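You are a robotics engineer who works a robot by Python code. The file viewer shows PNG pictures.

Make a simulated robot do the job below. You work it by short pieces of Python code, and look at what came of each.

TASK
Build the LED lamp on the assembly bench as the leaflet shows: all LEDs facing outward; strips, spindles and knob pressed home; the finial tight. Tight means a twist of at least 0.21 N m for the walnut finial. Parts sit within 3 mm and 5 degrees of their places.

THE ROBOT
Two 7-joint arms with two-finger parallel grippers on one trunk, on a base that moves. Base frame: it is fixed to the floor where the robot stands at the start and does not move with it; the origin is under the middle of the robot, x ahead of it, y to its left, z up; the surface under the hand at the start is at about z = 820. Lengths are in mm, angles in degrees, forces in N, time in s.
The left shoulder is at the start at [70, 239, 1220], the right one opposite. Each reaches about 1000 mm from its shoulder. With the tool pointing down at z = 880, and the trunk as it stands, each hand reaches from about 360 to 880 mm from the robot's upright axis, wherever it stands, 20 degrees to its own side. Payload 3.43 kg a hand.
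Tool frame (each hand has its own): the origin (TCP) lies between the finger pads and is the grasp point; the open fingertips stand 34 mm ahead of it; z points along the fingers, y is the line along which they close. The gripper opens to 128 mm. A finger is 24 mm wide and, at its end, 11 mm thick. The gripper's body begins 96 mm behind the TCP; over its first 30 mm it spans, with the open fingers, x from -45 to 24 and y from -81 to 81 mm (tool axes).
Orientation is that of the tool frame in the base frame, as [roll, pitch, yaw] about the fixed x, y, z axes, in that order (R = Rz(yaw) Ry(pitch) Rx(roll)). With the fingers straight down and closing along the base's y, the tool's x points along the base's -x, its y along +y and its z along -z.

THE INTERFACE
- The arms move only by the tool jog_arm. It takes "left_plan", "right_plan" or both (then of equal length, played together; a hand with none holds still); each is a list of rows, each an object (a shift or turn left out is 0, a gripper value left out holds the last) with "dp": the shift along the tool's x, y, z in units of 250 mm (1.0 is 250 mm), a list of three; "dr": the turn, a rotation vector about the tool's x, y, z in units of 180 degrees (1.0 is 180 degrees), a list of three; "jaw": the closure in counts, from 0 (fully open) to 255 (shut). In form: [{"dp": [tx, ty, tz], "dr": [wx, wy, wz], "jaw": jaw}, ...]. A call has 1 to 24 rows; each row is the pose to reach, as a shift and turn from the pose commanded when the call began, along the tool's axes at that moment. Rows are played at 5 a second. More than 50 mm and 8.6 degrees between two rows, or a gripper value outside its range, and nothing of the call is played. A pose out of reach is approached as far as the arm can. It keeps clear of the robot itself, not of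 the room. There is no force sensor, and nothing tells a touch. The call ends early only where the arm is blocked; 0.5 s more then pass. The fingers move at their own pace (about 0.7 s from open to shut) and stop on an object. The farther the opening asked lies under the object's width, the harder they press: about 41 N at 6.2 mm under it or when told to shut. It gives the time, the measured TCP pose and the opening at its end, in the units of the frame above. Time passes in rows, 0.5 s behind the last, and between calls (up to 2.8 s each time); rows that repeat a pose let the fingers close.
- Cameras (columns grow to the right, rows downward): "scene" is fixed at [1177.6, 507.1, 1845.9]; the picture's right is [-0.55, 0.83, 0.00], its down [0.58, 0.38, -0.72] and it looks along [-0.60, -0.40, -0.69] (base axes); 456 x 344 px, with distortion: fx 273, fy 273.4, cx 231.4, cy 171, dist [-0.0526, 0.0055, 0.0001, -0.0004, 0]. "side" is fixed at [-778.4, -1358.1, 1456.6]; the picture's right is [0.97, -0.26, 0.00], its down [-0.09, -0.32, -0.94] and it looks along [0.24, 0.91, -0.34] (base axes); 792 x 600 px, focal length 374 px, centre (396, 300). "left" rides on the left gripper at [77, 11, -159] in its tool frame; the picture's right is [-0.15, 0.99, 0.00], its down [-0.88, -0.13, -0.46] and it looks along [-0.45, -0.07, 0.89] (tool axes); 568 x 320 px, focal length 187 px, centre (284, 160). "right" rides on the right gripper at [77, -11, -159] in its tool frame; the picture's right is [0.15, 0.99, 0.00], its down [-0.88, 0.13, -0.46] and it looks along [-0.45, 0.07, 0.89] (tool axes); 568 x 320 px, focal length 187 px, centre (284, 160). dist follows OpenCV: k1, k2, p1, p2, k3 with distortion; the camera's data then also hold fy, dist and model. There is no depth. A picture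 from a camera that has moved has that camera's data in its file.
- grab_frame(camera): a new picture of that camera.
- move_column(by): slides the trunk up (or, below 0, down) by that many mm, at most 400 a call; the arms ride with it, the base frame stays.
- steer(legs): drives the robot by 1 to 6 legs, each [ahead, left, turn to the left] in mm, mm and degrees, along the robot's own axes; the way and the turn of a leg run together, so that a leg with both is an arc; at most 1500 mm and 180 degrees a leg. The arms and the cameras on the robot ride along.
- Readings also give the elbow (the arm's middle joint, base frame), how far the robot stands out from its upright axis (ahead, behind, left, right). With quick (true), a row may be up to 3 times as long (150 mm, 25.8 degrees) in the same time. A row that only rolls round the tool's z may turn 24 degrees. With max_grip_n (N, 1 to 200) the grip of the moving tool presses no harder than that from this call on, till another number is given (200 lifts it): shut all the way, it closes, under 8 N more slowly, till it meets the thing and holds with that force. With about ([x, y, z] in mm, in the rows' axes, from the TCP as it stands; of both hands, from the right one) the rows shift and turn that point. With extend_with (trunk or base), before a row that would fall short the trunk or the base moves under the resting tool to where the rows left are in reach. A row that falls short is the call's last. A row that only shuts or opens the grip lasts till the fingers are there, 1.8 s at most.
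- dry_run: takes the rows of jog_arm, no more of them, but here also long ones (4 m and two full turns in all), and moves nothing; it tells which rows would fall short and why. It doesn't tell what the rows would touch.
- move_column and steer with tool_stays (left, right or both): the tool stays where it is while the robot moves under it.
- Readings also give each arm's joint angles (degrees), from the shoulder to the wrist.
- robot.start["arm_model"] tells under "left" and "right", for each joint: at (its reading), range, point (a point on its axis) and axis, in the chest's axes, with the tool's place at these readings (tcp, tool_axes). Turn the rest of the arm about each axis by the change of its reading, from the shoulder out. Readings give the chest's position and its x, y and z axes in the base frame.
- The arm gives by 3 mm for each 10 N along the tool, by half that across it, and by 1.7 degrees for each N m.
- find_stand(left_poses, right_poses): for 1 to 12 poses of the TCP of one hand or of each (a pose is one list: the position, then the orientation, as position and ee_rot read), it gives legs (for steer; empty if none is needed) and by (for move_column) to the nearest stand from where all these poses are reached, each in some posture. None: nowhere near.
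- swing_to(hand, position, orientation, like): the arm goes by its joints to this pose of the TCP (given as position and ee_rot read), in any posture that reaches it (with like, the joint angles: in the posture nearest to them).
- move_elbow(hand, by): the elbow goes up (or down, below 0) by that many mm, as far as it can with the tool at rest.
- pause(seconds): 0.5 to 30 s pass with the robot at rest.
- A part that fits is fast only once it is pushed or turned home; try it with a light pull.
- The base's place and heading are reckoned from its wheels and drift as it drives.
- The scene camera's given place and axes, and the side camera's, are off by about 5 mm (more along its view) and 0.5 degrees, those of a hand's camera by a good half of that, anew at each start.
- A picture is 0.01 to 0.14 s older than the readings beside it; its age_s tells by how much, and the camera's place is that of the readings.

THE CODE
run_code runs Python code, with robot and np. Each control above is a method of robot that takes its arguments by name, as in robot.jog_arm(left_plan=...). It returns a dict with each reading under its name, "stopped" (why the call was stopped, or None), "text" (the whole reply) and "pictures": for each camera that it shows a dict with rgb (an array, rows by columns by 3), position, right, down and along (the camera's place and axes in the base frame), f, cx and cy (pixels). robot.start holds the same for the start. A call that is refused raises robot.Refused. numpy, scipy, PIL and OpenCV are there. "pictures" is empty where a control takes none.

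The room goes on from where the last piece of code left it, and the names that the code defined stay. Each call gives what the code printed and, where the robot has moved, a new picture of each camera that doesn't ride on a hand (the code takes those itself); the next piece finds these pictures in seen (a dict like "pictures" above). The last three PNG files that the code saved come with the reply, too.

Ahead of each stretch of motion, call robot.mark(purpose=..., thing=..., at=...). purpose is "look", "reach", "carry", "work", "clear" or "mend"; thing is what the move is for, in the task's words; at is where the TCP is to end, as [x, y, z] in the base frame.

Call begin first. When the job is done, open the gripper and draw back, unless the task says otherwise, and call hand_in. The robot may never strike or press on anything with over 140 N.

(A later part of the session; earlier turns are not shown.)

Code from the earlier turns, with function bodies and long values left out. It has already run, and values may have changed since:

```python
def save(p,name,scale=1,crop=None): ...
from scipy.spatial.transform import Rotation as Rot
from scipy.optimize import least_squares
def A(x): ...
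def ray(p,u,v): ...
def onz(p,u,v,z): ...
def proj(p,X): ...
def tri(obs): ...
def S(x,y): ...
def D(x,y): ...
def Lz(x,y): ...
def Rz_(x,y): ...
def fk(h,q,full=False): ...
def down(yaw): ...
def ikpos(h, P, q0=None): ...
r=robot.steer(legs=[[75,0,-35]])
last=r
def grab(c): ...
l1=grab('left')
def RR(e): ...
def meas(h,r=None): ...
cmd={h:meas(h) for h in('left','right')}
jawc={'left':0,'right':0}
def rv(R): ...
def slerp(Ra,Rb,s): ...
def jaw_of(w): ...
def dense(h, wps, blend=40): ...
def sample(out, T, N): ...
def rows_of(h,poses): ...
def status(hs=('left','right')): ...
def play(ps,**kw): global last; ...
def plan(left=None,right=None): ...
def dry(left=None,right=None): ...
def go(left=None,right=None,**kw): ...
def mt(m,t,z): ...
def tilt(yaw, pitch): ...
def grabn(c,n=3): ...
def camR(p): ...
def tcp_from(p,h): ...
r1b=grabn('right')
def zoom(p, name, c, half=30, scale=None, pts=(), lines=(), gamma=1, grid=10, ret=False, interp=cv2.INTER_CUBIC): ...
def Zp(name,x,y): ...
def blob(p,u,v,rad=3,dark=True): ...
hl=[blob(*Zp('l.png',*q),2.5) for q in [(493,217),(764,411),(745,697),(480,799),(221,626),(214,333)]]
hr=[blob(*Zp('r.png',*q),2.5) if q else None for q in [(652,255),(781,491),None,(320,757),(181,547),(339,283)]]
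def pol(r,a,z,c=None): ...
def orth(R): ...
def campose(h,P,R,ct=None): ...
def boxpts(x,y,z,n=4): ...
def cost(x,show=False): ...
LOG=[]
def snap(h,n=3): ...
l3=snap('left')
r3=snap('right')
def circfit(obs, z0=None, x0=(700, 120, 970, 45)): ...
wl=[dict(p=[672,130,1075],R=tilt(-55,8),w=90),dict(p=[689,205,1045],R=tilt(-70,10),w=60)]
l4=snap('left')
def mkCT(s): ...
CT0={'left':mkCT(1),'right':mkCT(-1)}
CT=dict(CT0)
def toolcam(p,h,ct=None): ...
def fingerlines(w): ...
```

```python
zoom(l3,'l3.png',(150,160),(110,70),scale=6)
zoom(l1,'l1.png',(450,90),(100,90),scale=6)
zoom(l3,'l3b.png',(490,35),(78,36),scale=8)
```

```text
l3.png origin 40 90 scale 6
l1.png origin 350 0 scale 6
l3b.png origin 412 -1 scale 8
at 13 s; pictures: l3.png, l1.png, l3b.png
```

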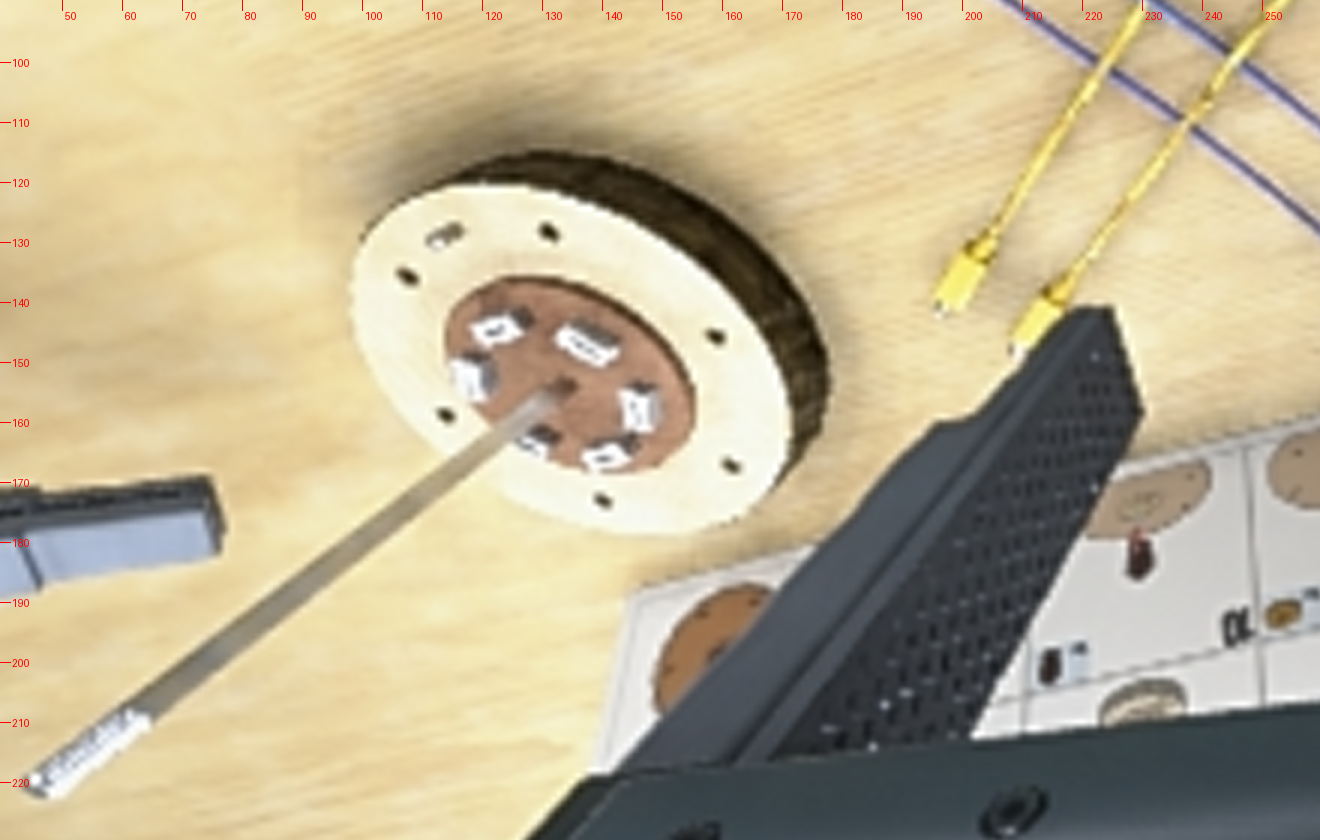

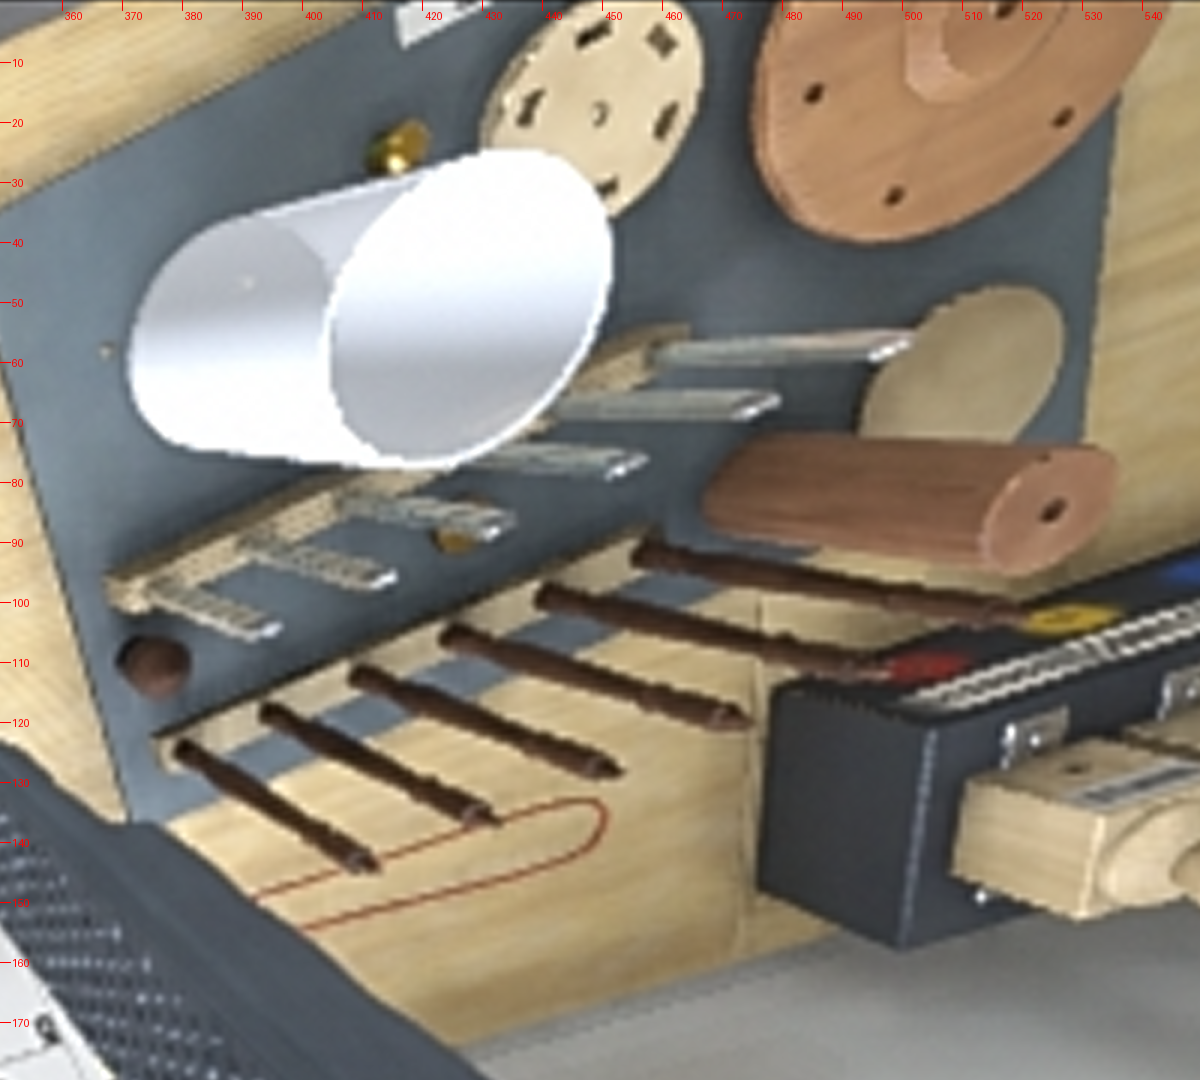

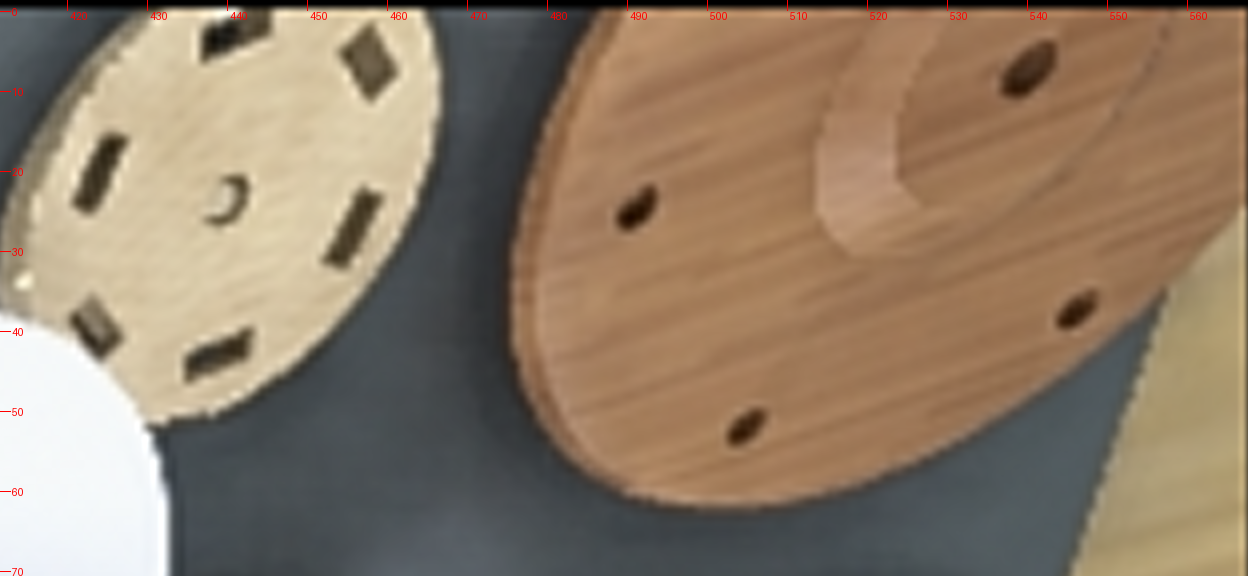

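```python
def reg(p,h,read=None):
    p['h']=h;p['cmd']=None;p['read']=read;LOG.append(p);p['id']=len(LOG)-1
reg(l1,'left',meas('left',r));reg(r1b,'right',meas('right',r));l4['cmd']=None
OBS=[]
def ob(p,name,u,v,s=.3): OBS.append((p['id'],name,float(u),float(v),s))
def oz(p,o,sc,d,s=.4,bl=None):
    for n,(x,y) in d.items():
        u,v=o[0]+(x+.5)/sc-.5,o[1]+(y+.5)/sc-.5
        if bl: _,u,v=blob(p,u,v,bl)
        ob(p,n,u,v,s)
# lamp holes H0..H5 at 8+60k degrees
for k,a in zip([2,1,0,5,4,3],hl): ob(l1,'H%d'%k,a[1],a[2],.15)
for k,a in zip([2,1,0,5,4,3],hr):
    if a: ob(r1b,'H%d'%k,a[1],a[2],.15)
oz(l3,(40,90),6,dict(H2=(548,231),H1=(715,336),H0=(731,466),H5=(603,500),H4=(445,414),H3=(407,276)),.15,2.5)
oz(r3,(280,0),9,dict(H3=(431,342),H4=(289,814),H5=(372,993)),.15,4)
oz(l3,(40,90),6,dict(S2=(495,330),S1=(586,345),S0=(637,410),S5=(606,457),S3=(470,380),rodtop=(38,785),leafBR=(628,594),shaftb=(457,231),shaftt=(434,241)),.5)
oz(l1,(201,101),16,dict(S2=(390,413),S1=(544,434),S0=(617,567),S5=(543,675),S3=(314,524),shaftb=(322,222)),.3)
oz(r1b,(312,108),14,dict(S2=(510,411),S1=(633,470),S3=(380,489),shaftb=(505,222)),.3)
oz(r3,(280,0),9,dict(S2=(610,462),S3=(513,636),S4=(486,815),S5=(545,818),S1=(668,492),shaftb=(560,173),shaftt=(640,184)),.4)
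ob(r3,'rodtop',1266/2.5-.3,291/2.5-.3,.7)
oz(l4,(260,5),10,dict(Da=(595,255),Db=(773,173),Dc=(895,312),Dd=(836,514),De=(669,583),Df=(549,462),D=(719,389),knob=(351,637),label=(237,434)),.3)
oz(l4,(260,5),10,dict(T1=(1235,87)),.2,4);oz(l4,(0,0),2.5,dict(T2=(1050,52)),.2,4)
oz(l4,(320,50),7,dict(washer=(262,476),core=(1132,370),st6=(633,331),st5=(434,500),st4=(260,646),sp6=(1033,716),sp5=(802,856)),.4)
oz(l4,(214,115),10,dict(st1=(870,765),st2=(1040,627),leafBL=(695,708),plugA=(578,606),plugB=(570,695),trayc=(100,35)),.5)
oz(l3,(412,-1),8,dict(Df=(100,172),De=(96,329),Dd=(219,356),Dc=(353,228),Db=(368,63),D=(226,200),T1=(637,208),T2=(746,427),T3=(1076,311),T=(1029,68)),.3)
oz(l3,(330,25),6,dict(washer=(428,541),core=(1184,668),sp5=(922,908),sp4=(722,952),sp6=(1132,852)),.6)
oz(l3,(330,25),6,dict(st6=(1015,433),st5=(810,496),st4=(613,562),st3=(432,629),st1=(88,738)),1.)
oz(l3,(184,110),7,dict(plugA=(721,164),plugB=(664,229),leafBL=(732,290)),.5);oz(l3,(320,0),9,dict(knob=(678,238),pin=(33,620)),.5);oz(l3,(0,0),2.5,dict(trayc=(723,87)),.5)
oz(l1,(350,0),6,dict(Da=(593,34),Db=(661,41),Dc=(666,122),Df=(529,108),D=(597,114),T1=(813,94),T2=(894,195),T3=(1063,118),core=(1052,511),pin=(106,351),label=(403,49)),.3)
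oz(l1,(350,0),6,dict(knob=(407,141),sp1=(378,868),sp2=(498,823),sp3=(620,772),sp4=(748,722),st1=(266,630),st2=(381,579),st3=(495,528),st4=(627,466),st5=(759,407),st6=(891,346)),.7)
oz(l1,(0,0),2.5,dict(trayc=(860,97),plugA=(853,277),plugB=(836,297)),.6)
oz(r1b,(0,0),2.5,dict(trayc=(1242,214),leafBL=(1115,413),leafBR=(788,437)),.6)
oz(r3,(0,0),2.5,dict(leafBL=(945,137),leafBR=(743,345)),.8)
FING=[('left',(12,-63.9,34),184+291.5/7-.5,110+217/7-.5),('left',(-12,-63.9,34),184+331/7-.5,110+348/7-.5),('left',(12,63.9,34),184+1112/7-.5,110+100/7-.5),('left',(-12,63.9,34),184+1112/7-.5,110+246/7-.5),
('left',(12,-32.45,34),214+393/10-.5,115+219/10-.5),('left',(-12,-32.45,34),214+437/10-.5,115+412/10-.5),('left',(12,32.45,34),214+992/10-.5,115+137/10-.5),
('right',(12,-2.4,34),239+417/10-.5,120+130/10-.5),('right',(12,2.4,34),239+473/10-.5,120+140/10-.5)]
def prior(p):
    c=[tcp_from0(p)]+[p[k] for k in('read','cmd') if p.get(k) is not None]
    return np.mean([a[0] for a in c],0),Rot.from_matrix([a[1] for a in c]).mean().as_matrix()
def tcp_from0(p):
    R=orth(camR(p)@CT0[p['h']][1].T);return A(p['position'])-R@CT0[p['h']][0],R
def dR(v): return Rot.from_rotvec(np.radians(v)).as_matrix()
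LP=A([545,-361,852.5,7.8,61,29,868.])
PT={}
def lamp_pt(n,lp):
    k=int(n[1]);a=np.radians(lp[3]+60*k+(30 if n[0]=='S' else 0));r_=lp[4] if n[0]=='H' else lp[5]
    return A([lp[0]+r_*np.cos(a),lp[1]+r_*np.sin(a),lp[2] if n[0]=='H' else lp[6]])
islamp=lambda n:len(n)==2 and n[0] in'HS' and n[1].isdigit()
def BA(show=True,sp=.9,sr=.2):
    global LP,CT
    from collections import Counter
    cnt=Counter(o[1] for o in OBS);O=[o for o in OBS if cnt[o[1]]>1 or islamp(o[1])]
    ids=sorted({o[0] for o in O});names=sorted({o[1] for o in O if not islamp(o[1])});pri={i:prior(LOG[i]) for i in ids}
    X0=[tri([(LOG[o[0]],o[2],o[3]) for o in O if o[1]==n])[0] for n in names]
    x0=np.r_[np.zeros(12),LP,np.zeros(6*len(ids)),np.ravel(X0)];n0=19+6*len(ids);ni={n:k for k,n in enumerate(names)}
    by={i:[o for o in O if o[0]==i] for i in ids}
    def un(x):
        ct={h:(CT0[h][0]+x[6*k:6*k+3],CT0[h][1]@dR(x[6*k+3:6*k+6])) for k,h in enumerate(('left','right'))}
        po={i:(pri[i][0]+x[19+6*k:22+6*k],dR(x[22+6*k:25+6*k])@pri[i][1]) for k,i in enumerate(ids)}
        return ct,x[12:19],po,x[n0:].reshape(-1,3)
    def f(x,raw=False):
        ct,lp,po,X=un(x);e=[]
        for i in ids:
            c=campose(LOG[i]['h'],*po[i],ct);Y=[lamp_pt(o[1],lp) if islamp(o[1]) else X[ni[o[1]]] for o in by[i]]
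            d=proj(c,Y)-A([o[2:4] for o in by[i]]);e.append(d if raw else (d/A([[o[4]] for o in by[i]])).ravel())
        if raw: return e
        e=np.concatenate(e);e=np.sign(e)*np.sqrt(2*4*(np.sqrt(1+e*e/4)-1))
        fe=[(proj(campose(h,np.zeros(3),np.eye(3),ct),Xf)[0]-[u,v])/.4 for h,Xf,u,v in FING]
        return np.r_[e,np.ravel(fe),x[:12]/np.tile([2.5,2.5,2.5,.35,.35,.3],2),x[19:n0]/np.tile([sp]*3+[sr]*3,len(ids))]
    o=least_squares(f,x0,x_scale=1.,max_nfev=30);ct,LP,po,X=un(o.x);CT=ct
    sd=np.sqrt(np.diag(np.linalg.inv(o.jac.T@o.jac)))
    for i in ids: LOG[i]['T']=po[i];LOG[i]['c']=dict(campose(LOG[i]['h'],*po[i],ct),rgb=LOG[i]['rgb'])
    for n in names: PT[n]=X[ni[n]]
    if show:
        print('cost',o.cost,len(o.fun)-len(x0));print('he',o.x[:12],'\n sd',sd[:12]);print('lamp',LP,sd[12:19])
        for (k,i),e in zip(enumerate(ids),f(o.x,True)):
            print(i,LOG[i]['h'],o.x[19+6*k:25+6*k],'rms',round(float(np.sqrt((e**2).mean())),2),[(q[1],d.round(1).tolist()) for q,d in zip(by[i],e) if np.abs(d).max()>2.5*q[4]])
        if show!='short':
            for n in names: print(n,PT[n],sd[n0+3*ni[n]:n0+3*ni[n]+3])
BA()
```

```text
cost 55.8964497458082 161
he [ 0.29 -0.27 -0.09 -0.14  0.18 -0.09  0.44  1.81  2.7  -0.15  0.13  0.22] 
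 sd [0.63 0.65 0.62 0.17 0.16 0.12 0.81 0.69 1.41 0.18 0.18 0.17]
lamp [ 547.58 -361.62  853.28    8.1    60.74   29.02  867.96] [0.96 0.71 0.98 0.14 0.14 0.21 1.  ]
0 left [-0.78  0.15  1.09  0.02  0.16  0.08] rms 0.26 []
1 right [-0.45  0.19 -0.65 -0.12 -0.03  0.05] rms 1.16 [('leafBR', [-0.3, 5.8])]
2 left [ 0.2  -0.18 -0.16 -0.13 -0.17  0.03] rms 0.14 []
3 left [ 0.49  0.04 -0.18  0.01  0.   -0.02] rms 0.25 []
4 right [ 0.54 -0.2  -0.1   0.04 -0.09 -0.2 ] rms 0.86 [('leafBR', [4.1, -0.0])]
D [728.67 257.94 849.94] [1.18 1.17 1.89]
Da [701.24 266.65 850.61] [1.17 1.16 2.01]
Db [722.42 285.96 850.17] [1.19 1.24 1.93]
Dc [750.09 277.42 850.24] [1.24 1.24 1.94]
Dd [756.51 249.23 850.16] [1.25 1.18 2.  ]
De [734.98 229.72 850.06] [1.19 1.11 1.97]
Df [707.44 238.54 850.03] [1.12 1.1  1.84]
T1 [779.46 319.3  857.59] [1.33 1.37 1.97]
T2 [838.84 332.56 857.42] [1.56 1.52 2.09]
T3 [861.64 396.23 851.02] [6.32 8.51 9.23]
core [937.21 270.74 953.43] [1.88 1.35 1.83]
knob [687.7  201.13 842.41] [1.11 1.04 2.09]
label [658.56 221.77 827.98] [1.13 1.09 2.  ]
leafBL [778.83 -94.57 821.55] [1.54 1.33 1.91]
leafBR [ 617.95 -469.58  834.42] [1.62 1.76 1.6 ]
pin [670.95  72.7  824.55] [1.72 1.6  5.73]
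plugA [735.63 -66.89 825.17] [1.56 1.55 3.29]
plugB [742.67 -97.12 826.26] [1.62 1.66 3.28]
rodtop [ 548.5  -358.55 1049.55] [1.08 1.39 1.13]
shaftb [ 489.52 -337.88  853.9 ] [1.04 0.84 1.11]
shaftt [ 489.91 -337.31  864.97] [1.13 1.02 1.1 ]
sp4 [ 895.45  126.46 1004.76] [5.58 2.33 4.6 ]
sp5 [ 910.29  169.87 1004.62] [1.97 1.08 1.67]
sp6 [ 922.42  212.75 1005.79] [2.   1.12 1.67]
st1 [766.31  25.65 958.13] [1.36 1.2  1.9 ]
st2 [780.27  68.31 958.33] [1.45 1.28 1.98]
st3 [796.83 112.46 952.16] [5.81 3.44 8.47]
st4 [805.44 154.87 956.88] [1.39 1.01 1.76]
st5 [819.07 198.   957.1 ] [1.46 1.03 1.79]
st6 [833.32 240.71 956.07] [1.57 1.1  1.85]
trayc [585.59  52.37 822.05] [1.1  1.01 1.96]
washer [854.69 157.96 830.56] [2.15 1.3  3.16]
at 13 s; pictures: none, as the robot has not moved
```

```python
OBS[:]=[o for o in OBS if o[1]!='leafBR']
BA(False)
C=lambda p:p['c']
print(robot.dry_run(left_plan=[dict(dp=[0,0,0],dr=[0,0,0])])['text'])
cmd['left']=l4['T'];jawc['left']=jaw_of(66)
print('peg',onz(C(l4),260+38.3,5+76.8,835))
print('diff top',circfit([(C(l3),320+x/9-.45,y/9-.45) for x,y in [(1020,600),(780,340),(490,450),(320,770),(560,1072),(900,920)]]+[(C(l1),360+x/9-.45,y/9-.45) for x,y in [(830,400),(680,223),(500,300),(392,520),(540,703),(750,600)]]+[(C(l4),214+x/10-.45,115+y/10-.45) for x,y in [(442,330),(780,58),(540,135),(750,602),(520,520),(950,565)]]))
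print('disc',circfit([(C(l4),260+x/10-.45,5+y/10-.45) for x,y in [(760,76),(968,330),(690,658),(470,400),(880,560),(560,610),(900,145)]],z0=850,x0=(728,258,850,40)))
print('knob',circfit([(C(l4),260+x/10-.45,5+y/10-.45) for x,y in [(301,637),(401,637),(351,575),(351,692)]],z0=839,x0=(688,201,839,9)))
for yaw in(-45,-40,-35):
    print(yaw);dry(left=[dict(p=[685,205,1030],R=tilt(yaw,15),w=30),dict(p=[680,209,866])])
```

```text
every row is in reach
peg [704.71 180.82 835.  ]
diff top (array([706.19, 118.43, 982.2 ,  47.4 ]), 0.89)
disc (array([728.67, 257.59, 850.  ,  40.25]), 0.35)
knob (array([688.31, 200.91, 839.  ,   9.33]), 0.29)
-45
7 rows; every row is in reach
-40
7 rows; every row is in reach
-35
8 rows; every row is in reach
at 13 s; pictures: scene, side
```

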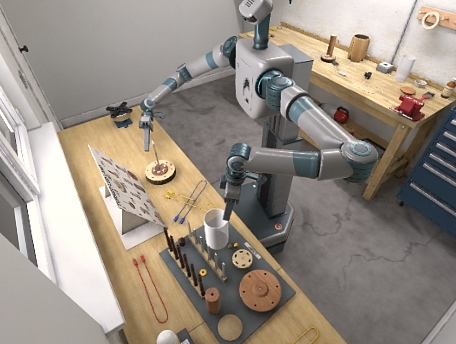

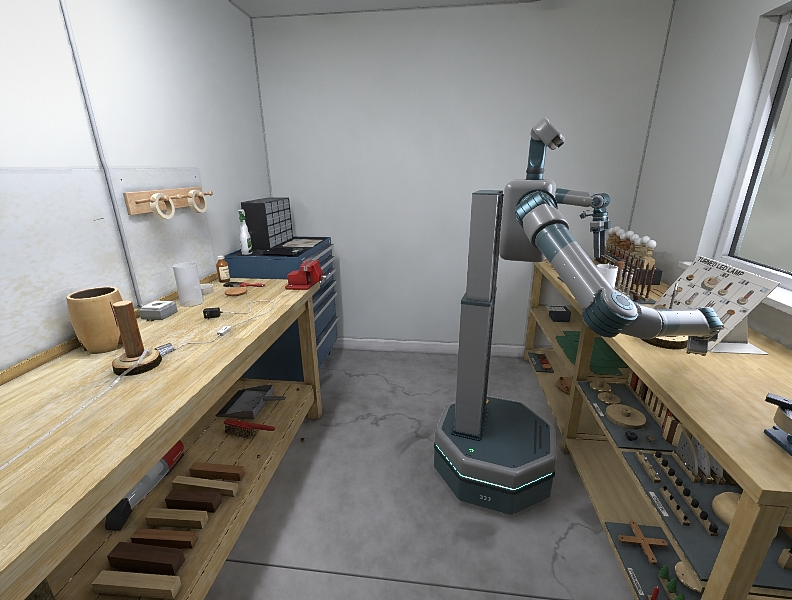

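```python
def check(ps):
    N=len(next(iter(ps.values())));idx=np.unique(np.linspace(0,N-1,min(N,24)).round().astype(int))
    t=robot.dry_run(**{h+'_plan':rows_of(h,[p[i] for i in idx]) for h,p in ps.items()})['text']
    if 'every row is in reach' not in t: raise RuntimeError(t)
def go(left=None,right=None,**kw):
    ps=plan(left,right);check(ps);r=play(ps,**kw)
    if 'out of reach' in r['text']: print(r['text']);raise RuntimeError('short')
    return r
def tcp_for(X,R,off): return A(X)-R@A(off)   # TCP that puts tool point off at X
Rk=tilt(-43,15)
pre=tcp_for([688,201,880],Rk,[0,0,34])
robot.mark(purpose='reach',thing='brass knob',at=list(pre))
go(left=[dict(p=pre+[0,-3,105],R=Rk,w=30),dict(p=pre)])
l5=snap('left');save(l5,'l.png',2.5)
P,R=prior(l5);c5=dict(campose('left',P,R,CT),rgb=l5['rgb'])
zoom(c5,'l1.png',(300,120),(75,55),scale=9,pts=[PT[n] for n in PT])
```

```text
left [680.  207.7 912.5] [-179.8   14.8  137. ] w 30.0 err [-1.56  0.7  -0.34] [-0.    0.28 -0.05] q [  70.    98.4 -104.5  124.5 -116.4   47.  -152.4] elb [ 490.1  502.2 1316.9]
l1.png origin 225 65 scale 9
at 14 s; pictures: scene, side, l.png, l1.png
```

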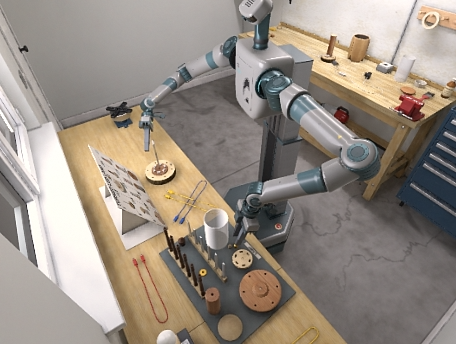

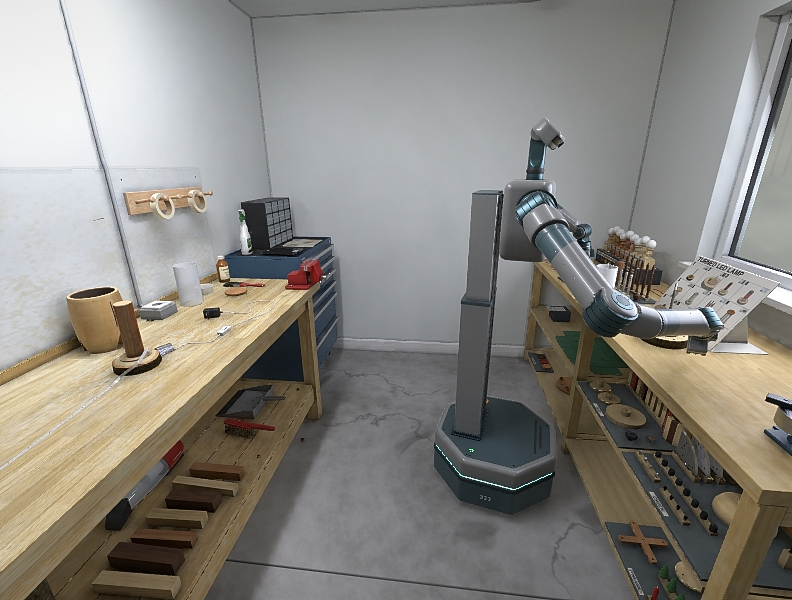

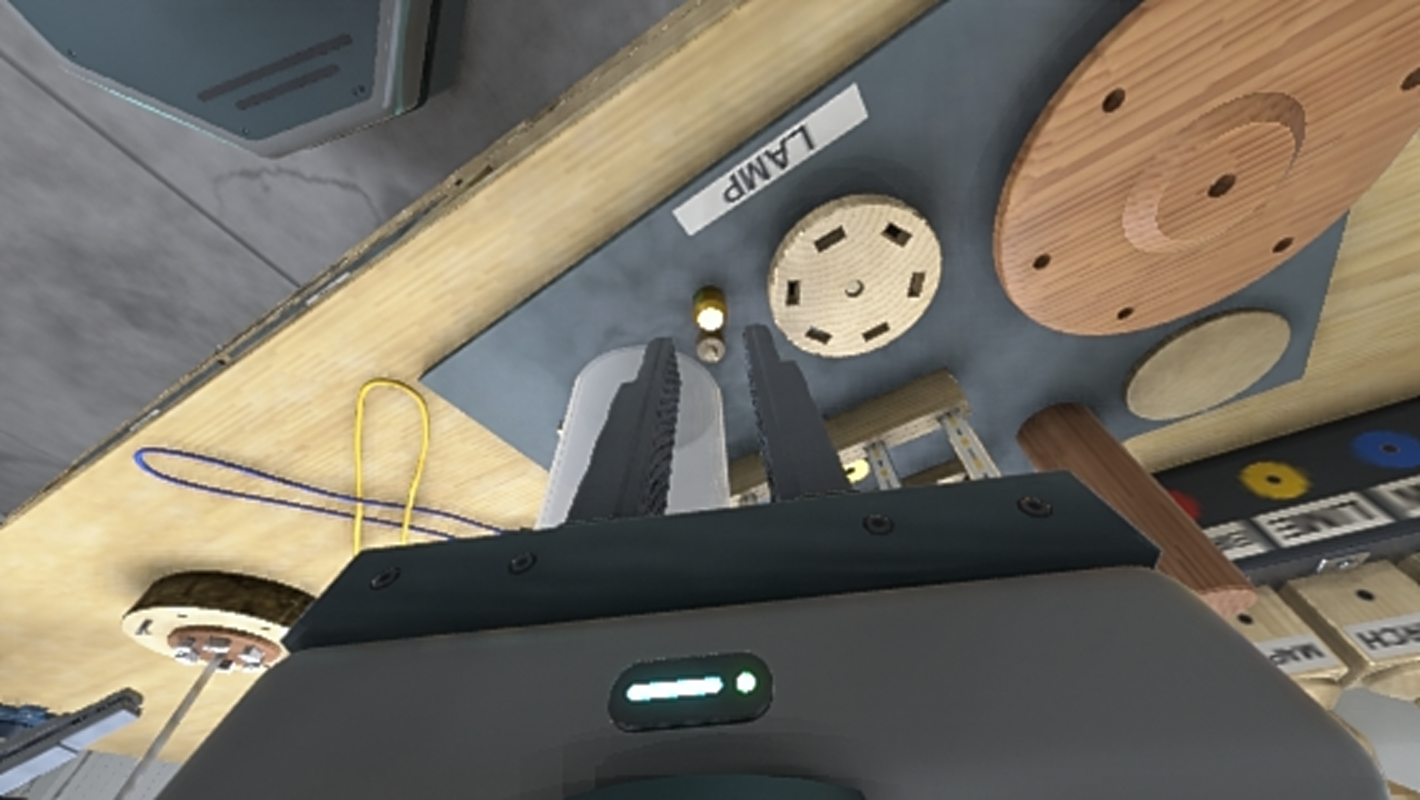

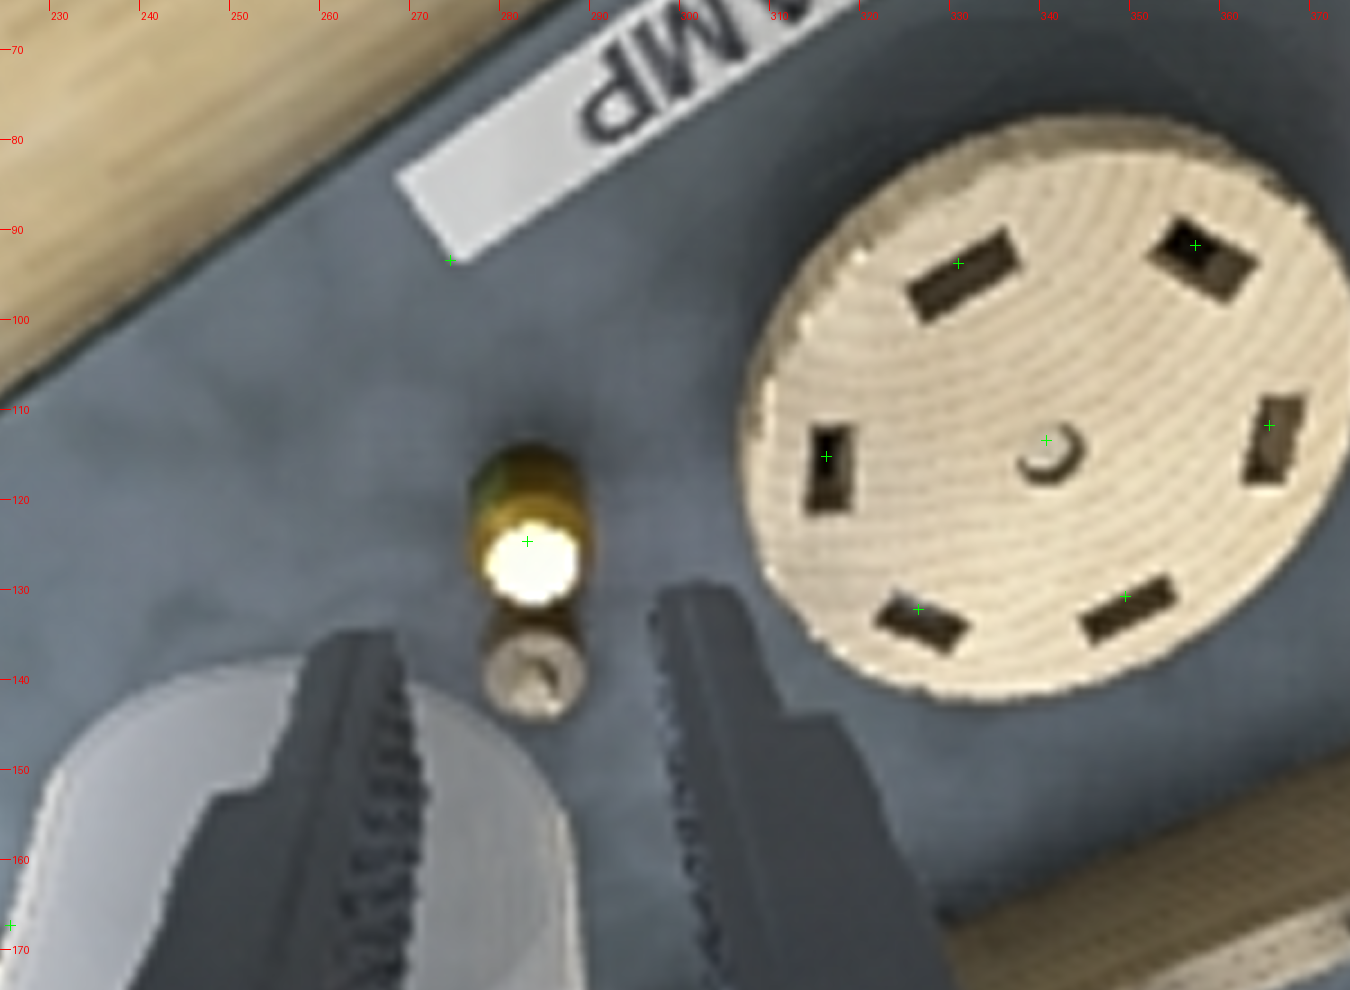

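```python
oz(l5,(225,65),9,dict(Da=(963,276),Db=(1202,260),Dc=(1274,440),Dd=(1129,611),De=(922,624),Df=(829,469),D=(1050,453),knob=(533,563),label=(462,266)),.3)
oz(l5,(0,0),2.5,dict(T1=(1041,261),T2=(1125,313),T3=(1284,244),T=(1222,185)),.25,5.5)
oz(l5,(0,0),2.5,dict(trayc=(420,377)),.6)
BA()
def circ(c,r,z=None,n=40):
    a=np.linspace(0,2*np.pi,n);return np.stack([c[0]+r*np.cos(a),c[1]+r*np.sin(a),np.full(n,c[2] if z is None else z)],1)
K=PT['knob']
zoom(C(l5),'l1.png',K,20,lines=[circ(K,7),circ(K,9,K[2]-2.5),circ(K,9,K[2]-18)],gamma=.7)
zoom(C(l3),'l.png',K,16,lines=[circ(K,7),circ(K,9,K[2]-2.5),circ(K,9,K[2]-18)],gamma=.7)
```

```text
cost 37.258366072117745 185
he [ 0.53 -0.38 -0.02 -0.21  0.22 -0.04  0.33  1.76  2.89 -0.13  0.13  0.3 ] 
 sd [0.61 0.61 0.61 0.16 0.15 0.11 0.8  0.68 1.39 0.18 0.18 0.16]
lamp [ 547.8  -361.62  853.35    8.01   60.72   29.02  868.04] [0.92 0.67 0.93 0.13 0.13 0.2  0.95]
0 left [-0.51  0.05  1.26  0.01  0.14  0.04] rms 0.24 []
1 right [-0.36  0.29 -0.73 -0.11 -0.04  0.04] rms 0.23 []
2 left [ 0.51 -0.45 -0.   -0.15 -0.22 -0.03] rms 0.15 []
3 left [ 0.45  0.13 -0.19  0.    0.01 -0.05] rms 0.26 []
4 right [ 0.52 -0.2   0.02  0.06 -0.08 -0.22] rms 0.2 []
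5 left [-0.61  0.18 -0.36  0.02  0.03  0.09] rms 0.08 []
D [729.31 257.39 850.63] [0.9  0.79 1.34]
Da [701.93 266.19 850.93] [0.89 0.78 1.43]
Db [723.23 285.47 850.8 ] [0.92 0.82 1.39]
Dc [750.8  276.84 851.01] [0.96 0.83 1.39]
Dd [757.08 248.56 851.32] [0.96 0.81 1.38]
De [735.55 229.09 851.21] [0.9  0.78 1.34]
Df [708.   237.96 850.81] [0.85 0.76 1.29]
T [797.9  376.08 865.75] [1.3  1.17 1.67]
T1 [780.14 318.66 858.28] [1.05 0.92 1.46]
T2 [839.38 331.72 858.38] [1.23 1.04 1.56]
T3 [857.98 389.51 858.24] [1.5  1.35 1.78]
core [937.54 270.03 954.27] [1.59 1.07 1.55]
knob [688.45 200.5  844.88] [0.83 0.77 1.39]
label [659.63 221.81 827.34] [0.83 0.78 1.41]
leafBL [779.21 -94.93 822.23] [1.43 1.24 1.77]
pin [671.67  72.54 824.66] [1.63 1.53 5.71]
plugA [735.97 -67.02 826.16] [1.44 1.49 3.07]
plugB [742.97 -97.23 827.27] [1.51 1.6  3.05]
rodtop [ 548.35 -359.08 1049.38] [1.07 1.37 1.11]
shaftb [ 489.81 -337.77  853.99] [1.   0.81 1.06]
shaftt [ 490.22 -337.2   865.06] [1.09 0.99 1.06]
sp4 [ 895.66  125.99 1005.51] [5.53 2.27 4.54]
sp5 [ 910.46  169.33 1005.44] [1.79 0.93 1.48]
sp6 [ 922.62  212.17 1006.6 ] [1.8  0.94 1.46]
st1 [766.53  25.36 958.82] [1.26 1.14 1.76]
st2 [780.54  67.94 958.97] [1.35 1.21 1.84]
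st3 [797.28 112.13 952.65] [5.8  3.41 8.44]
st4 [805.79 154.43 957.53] [1.24 0.87 1.58]
st5 [819.45 197.52 957.75] [1.3  0.85 1.6 ]
st6 [833.72 240.17 956.74] [1.38 0.88 1.63]
trayc [586.22  52.14 822.96] [0.87 0.89 1.41]
washer [855.09 157.4  831.7 ] [1.95 1.1  2.89]
l1.png origin 264 107 scale 25
l.png origin 379 10 scale 31
at 14 s; pictures: l1.png, l.png
```

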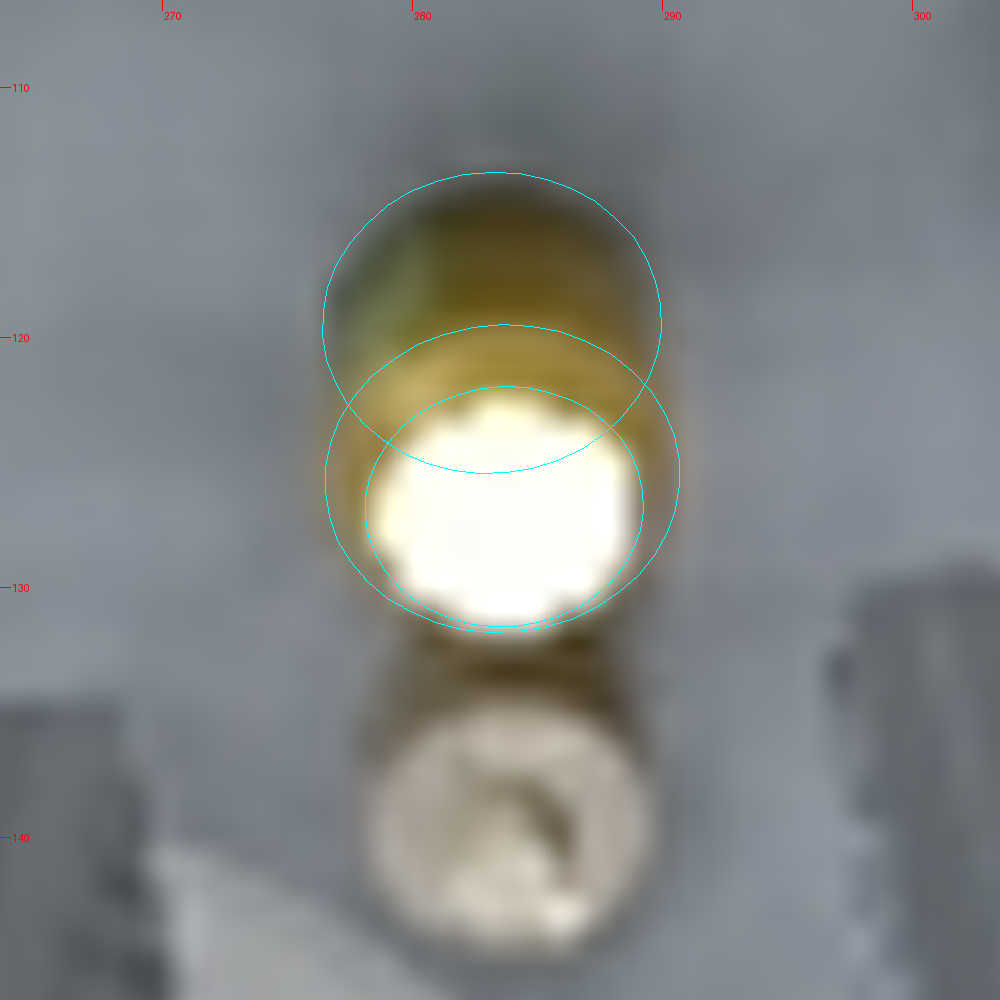

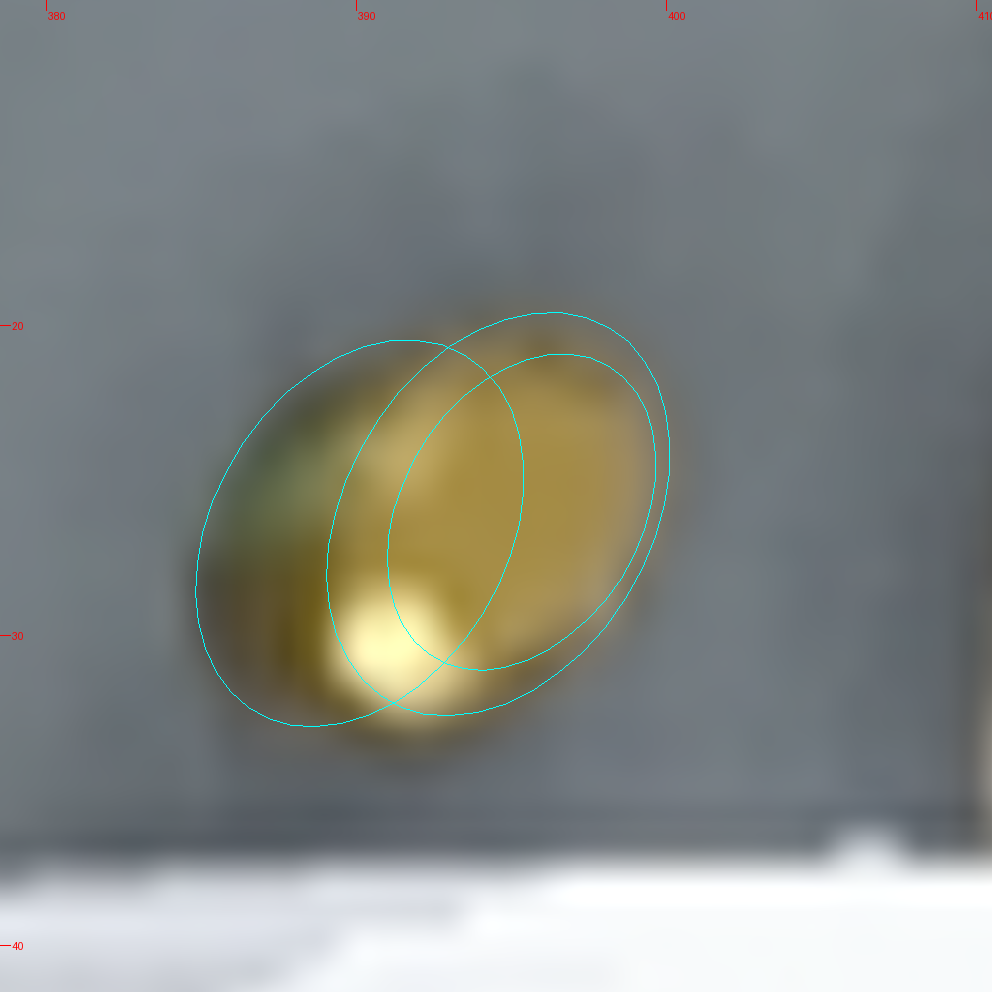

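```python
def rel(p,P,R=None):
    Pt,Rt=p['T'];Pc,Rc=p['cmd']
    return A(P)-Pt+Pc,(Rc if R is None else R@Rt.T@Rc)
def grip(h,w=0,n=1,**kw):
    return play({h:[(cmd[h][0],cmd[h][1],jaw_of(w))]*n},**kw)
Pg,_=rel(l5,tcp_for([688.4,200.5,833.5],l5['T'][1],[0,0,34]))
robot.mark(purpose='reach',thing='brass knob',at=list(Pg))
go(left=[dict(p=Pg+[0,0,14],v=25,w=28),dict(p=Pg,v=12)])
grip('left',0)
l6=snap('left')
zoom(toolcam(l6,'left',CT),'l.png',(284,140),30,gamma=.7,pts=[(0,0,34),(12,9,34),(12,-9,34)])
```

```text
left [681.2 205.9 864.5] [179.7  14.8 136.9] w 28.1 err [-2.26 -0.18 -1.81] [ 0.35 -0.05 -0.02] q [  66.2   93.9 -108.3  120.7 -123.7   41.  -146.5] elb [ 515.4  485.1 1303.2]
left [681.9 205.3 864.6] [179.8  14.6 136.9] w 16.8 err [-1.56 -0.78 -1.71] [ 0.41  0.16 -0.05] q [  66.2   93.8 -108.2  120.6 -123.4   41.1 -146.6] elb [ 513.2  483.2 1303.4]
l.png origin 254 110 scale 16
at 16 s; pictures: scene, side, l.png
```

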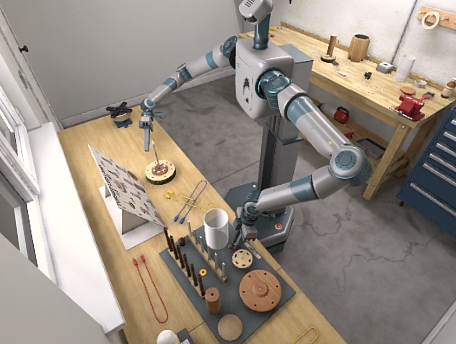

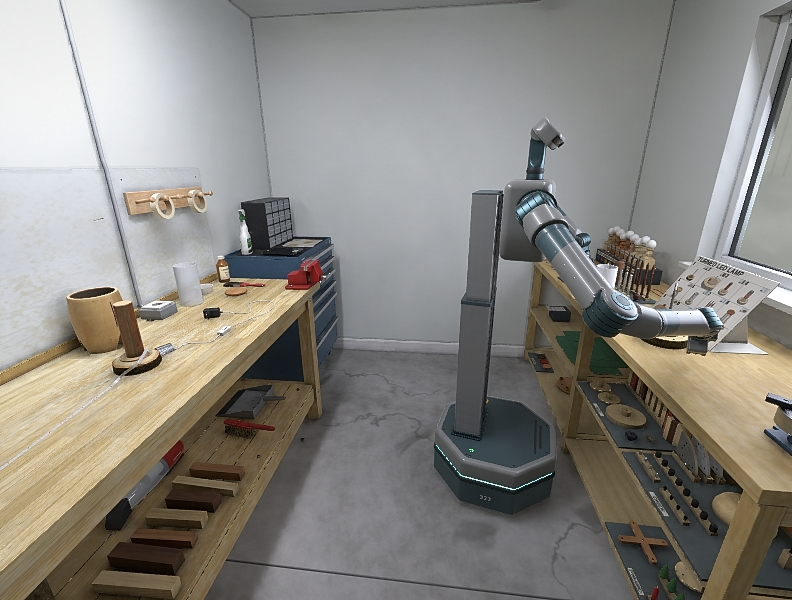

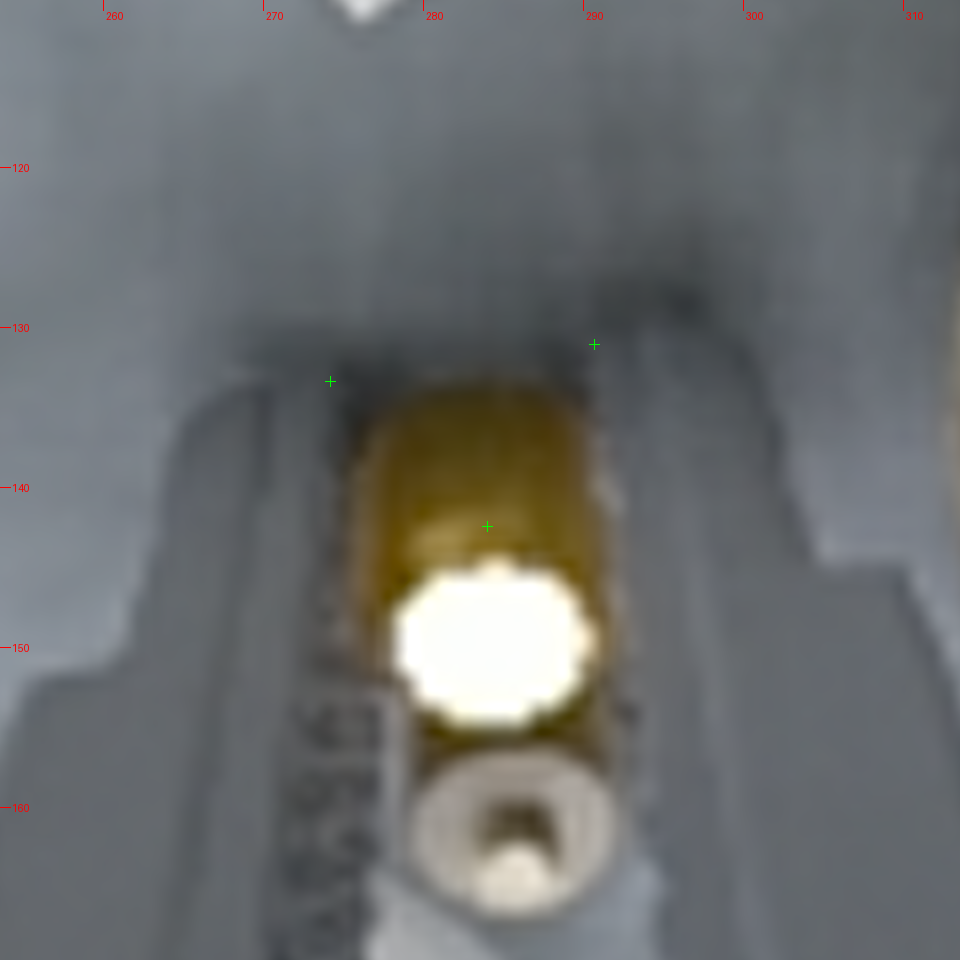

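```python
oz(l6,(0,0),1,{},1)
def addauto(p,names,rad,s=.25,dark=True):
    P,R=p['T'] if 'T' in p else prior(p);c=campose(p['h'],P,R,CT)
    for n in names:
        X=lamp_pt(n,LP) if islamp(n) else PT[n];u0,v0=proj(c,X)[0]
        _,u,v=blob(p,u0,v0,rad,dark);ob(p,n,u,v,s);print(n,np.round([u-u0,v-v0],1),end=' ')
    print()
addauto(l6,['T1','T2'],6);addauto(l6,['Da','Db','Dc','Df'],9,.4)
Pt=tcp_for([490.0,-337.5,884],Rk,[0,0,34])+[1.3,0,0.5]
robot.mark(purpose='carry',thing='brass knob',at=list(Pt))
go(left=[dict(p=cmd['left'][0]+[-3,3,55],v=30,b=25),dict(p=[590,160,950],b=80),dict(p=[478,-250,950],b=60),dict(p=Pt)])
l7=snap('left');r7=snap('right')
save(l7,'l.png',2.5)
c7=dict(campose('left',*prior(l7),CT),rgb=l7['rgb'])
zoom(c7,'l1.png',(284,140),30,gamma=.8,pts=[PT['shaftb'],PT['shaftt']])
r7['T']=r3['T'];r7['c']=dict(C(r3),rgb=r7['rgb'])
zoom(C(r7),'r.png',(360,40),(50,40),scale=12,pts=[PT['shaftb'],PT['shaftt']]+[lamp_pt('H3',LP)])
```

```text
T1 [1.4 0.5] T2 [1.  0.4] 
Da [1.8 0.6] Db [1.6 0.4] Dc [1.5 0.6] Df [1.5 0.6] 
Traceback (most recent call last):
  File "code25", line 12, in <module>
    go(left=[dict(p=cmd['left'][0]+[-3,3,55],v=30,b=25),dict(p=[590,160,950],b=80),dict(p=[478,-250,950],b=60),dict(p=Pt)])
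    ~~^^^^^^^^^^^^^^^^^^^^^^^^^^^^^^^^^^^^^^^^^^^^^^^^^^^^^^^^^^^^^^^^^^^^^^^^^^^^^^^^^^^^^^^^^^^^^^^^^^^^^^^^^^^^^^^^^^^^^
  File "code22", line 7, in go
    ps=plan(left,right);check(ps);r=play(ps,**kw)
                        ~~~~~^^^^
  File "code22", line 5, in check
    if 'every row is in reach' not in t: raise RuntimeError(t)
                                         ^^^^^^^^^^^^^^^^^^^^^
RuntimeError: left hand would fall short: row 5, 6, 7, 8, 9, 10, 11, 12, 13, 14, 15 (row 5: joint 4 at its end (1 is at the shoulder); short by 10.0 mm and 0.0 degrees; another posture of the arm reaches the last pose; with extend_with the robot looks for a place from which the rows are in reach)
at 16 s; pictures: scene, side
```

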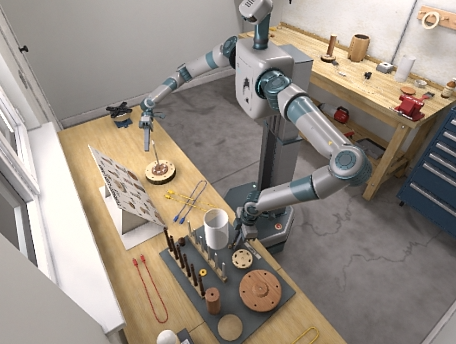

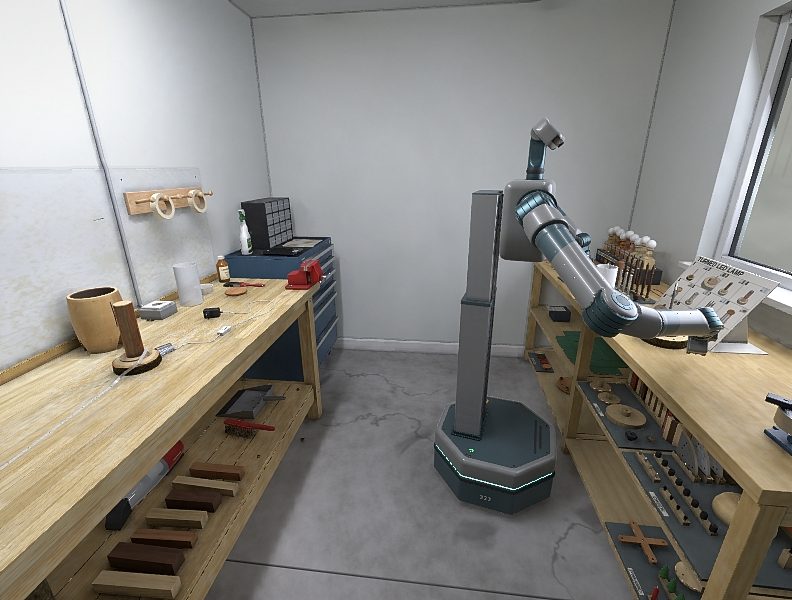

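```python
go(left=[dict(p=cmd['left'][0]+[0,0,30],v=30,b=15),dict(p=[682,207,1055],b=35),dict(p=[680,-60,1045],b=100),dict(p=Pt+[0,8,50],b=45),dict(p=Pt,v=25)])
l7=snap('left');r7=snap('right')
save(l7,'l.png',2.5)
c7=dict(campose('left',*prior(l7),CT),rgb=l7['rgb'])
zoom(c7,'l1.png',(284,140),30,gamma=.8,pts=[PT['shaftb'],PT['shaftt']])
r7['T']=r3['T'];r7['c']=dict(C(r3),rgb=r7['rgb'])
zoom(C(r7),'r.png',(360,40),(50,40),scale=12,pts=[PT['shaftb'],PT['shaftt']]+[lamp_pt('H3',LP)])
```

```text
left [ 484.9 -331.9  915.2] [-179.9   14.8  137.1] w 16.8 err [ 0.04 -0.4  -2.14] [0.07 0.21 0.07] q [  70.6   16.6  -96.   112.6 -126.7   86.7  -89.3] elb [ 640.3  -19.1 1179.8]
l1.png origin 254 110 scale 16
r.png origin 310 0 scale 12
at 21 s; pictures: scene, side, l.png, l1.png, r.png
```

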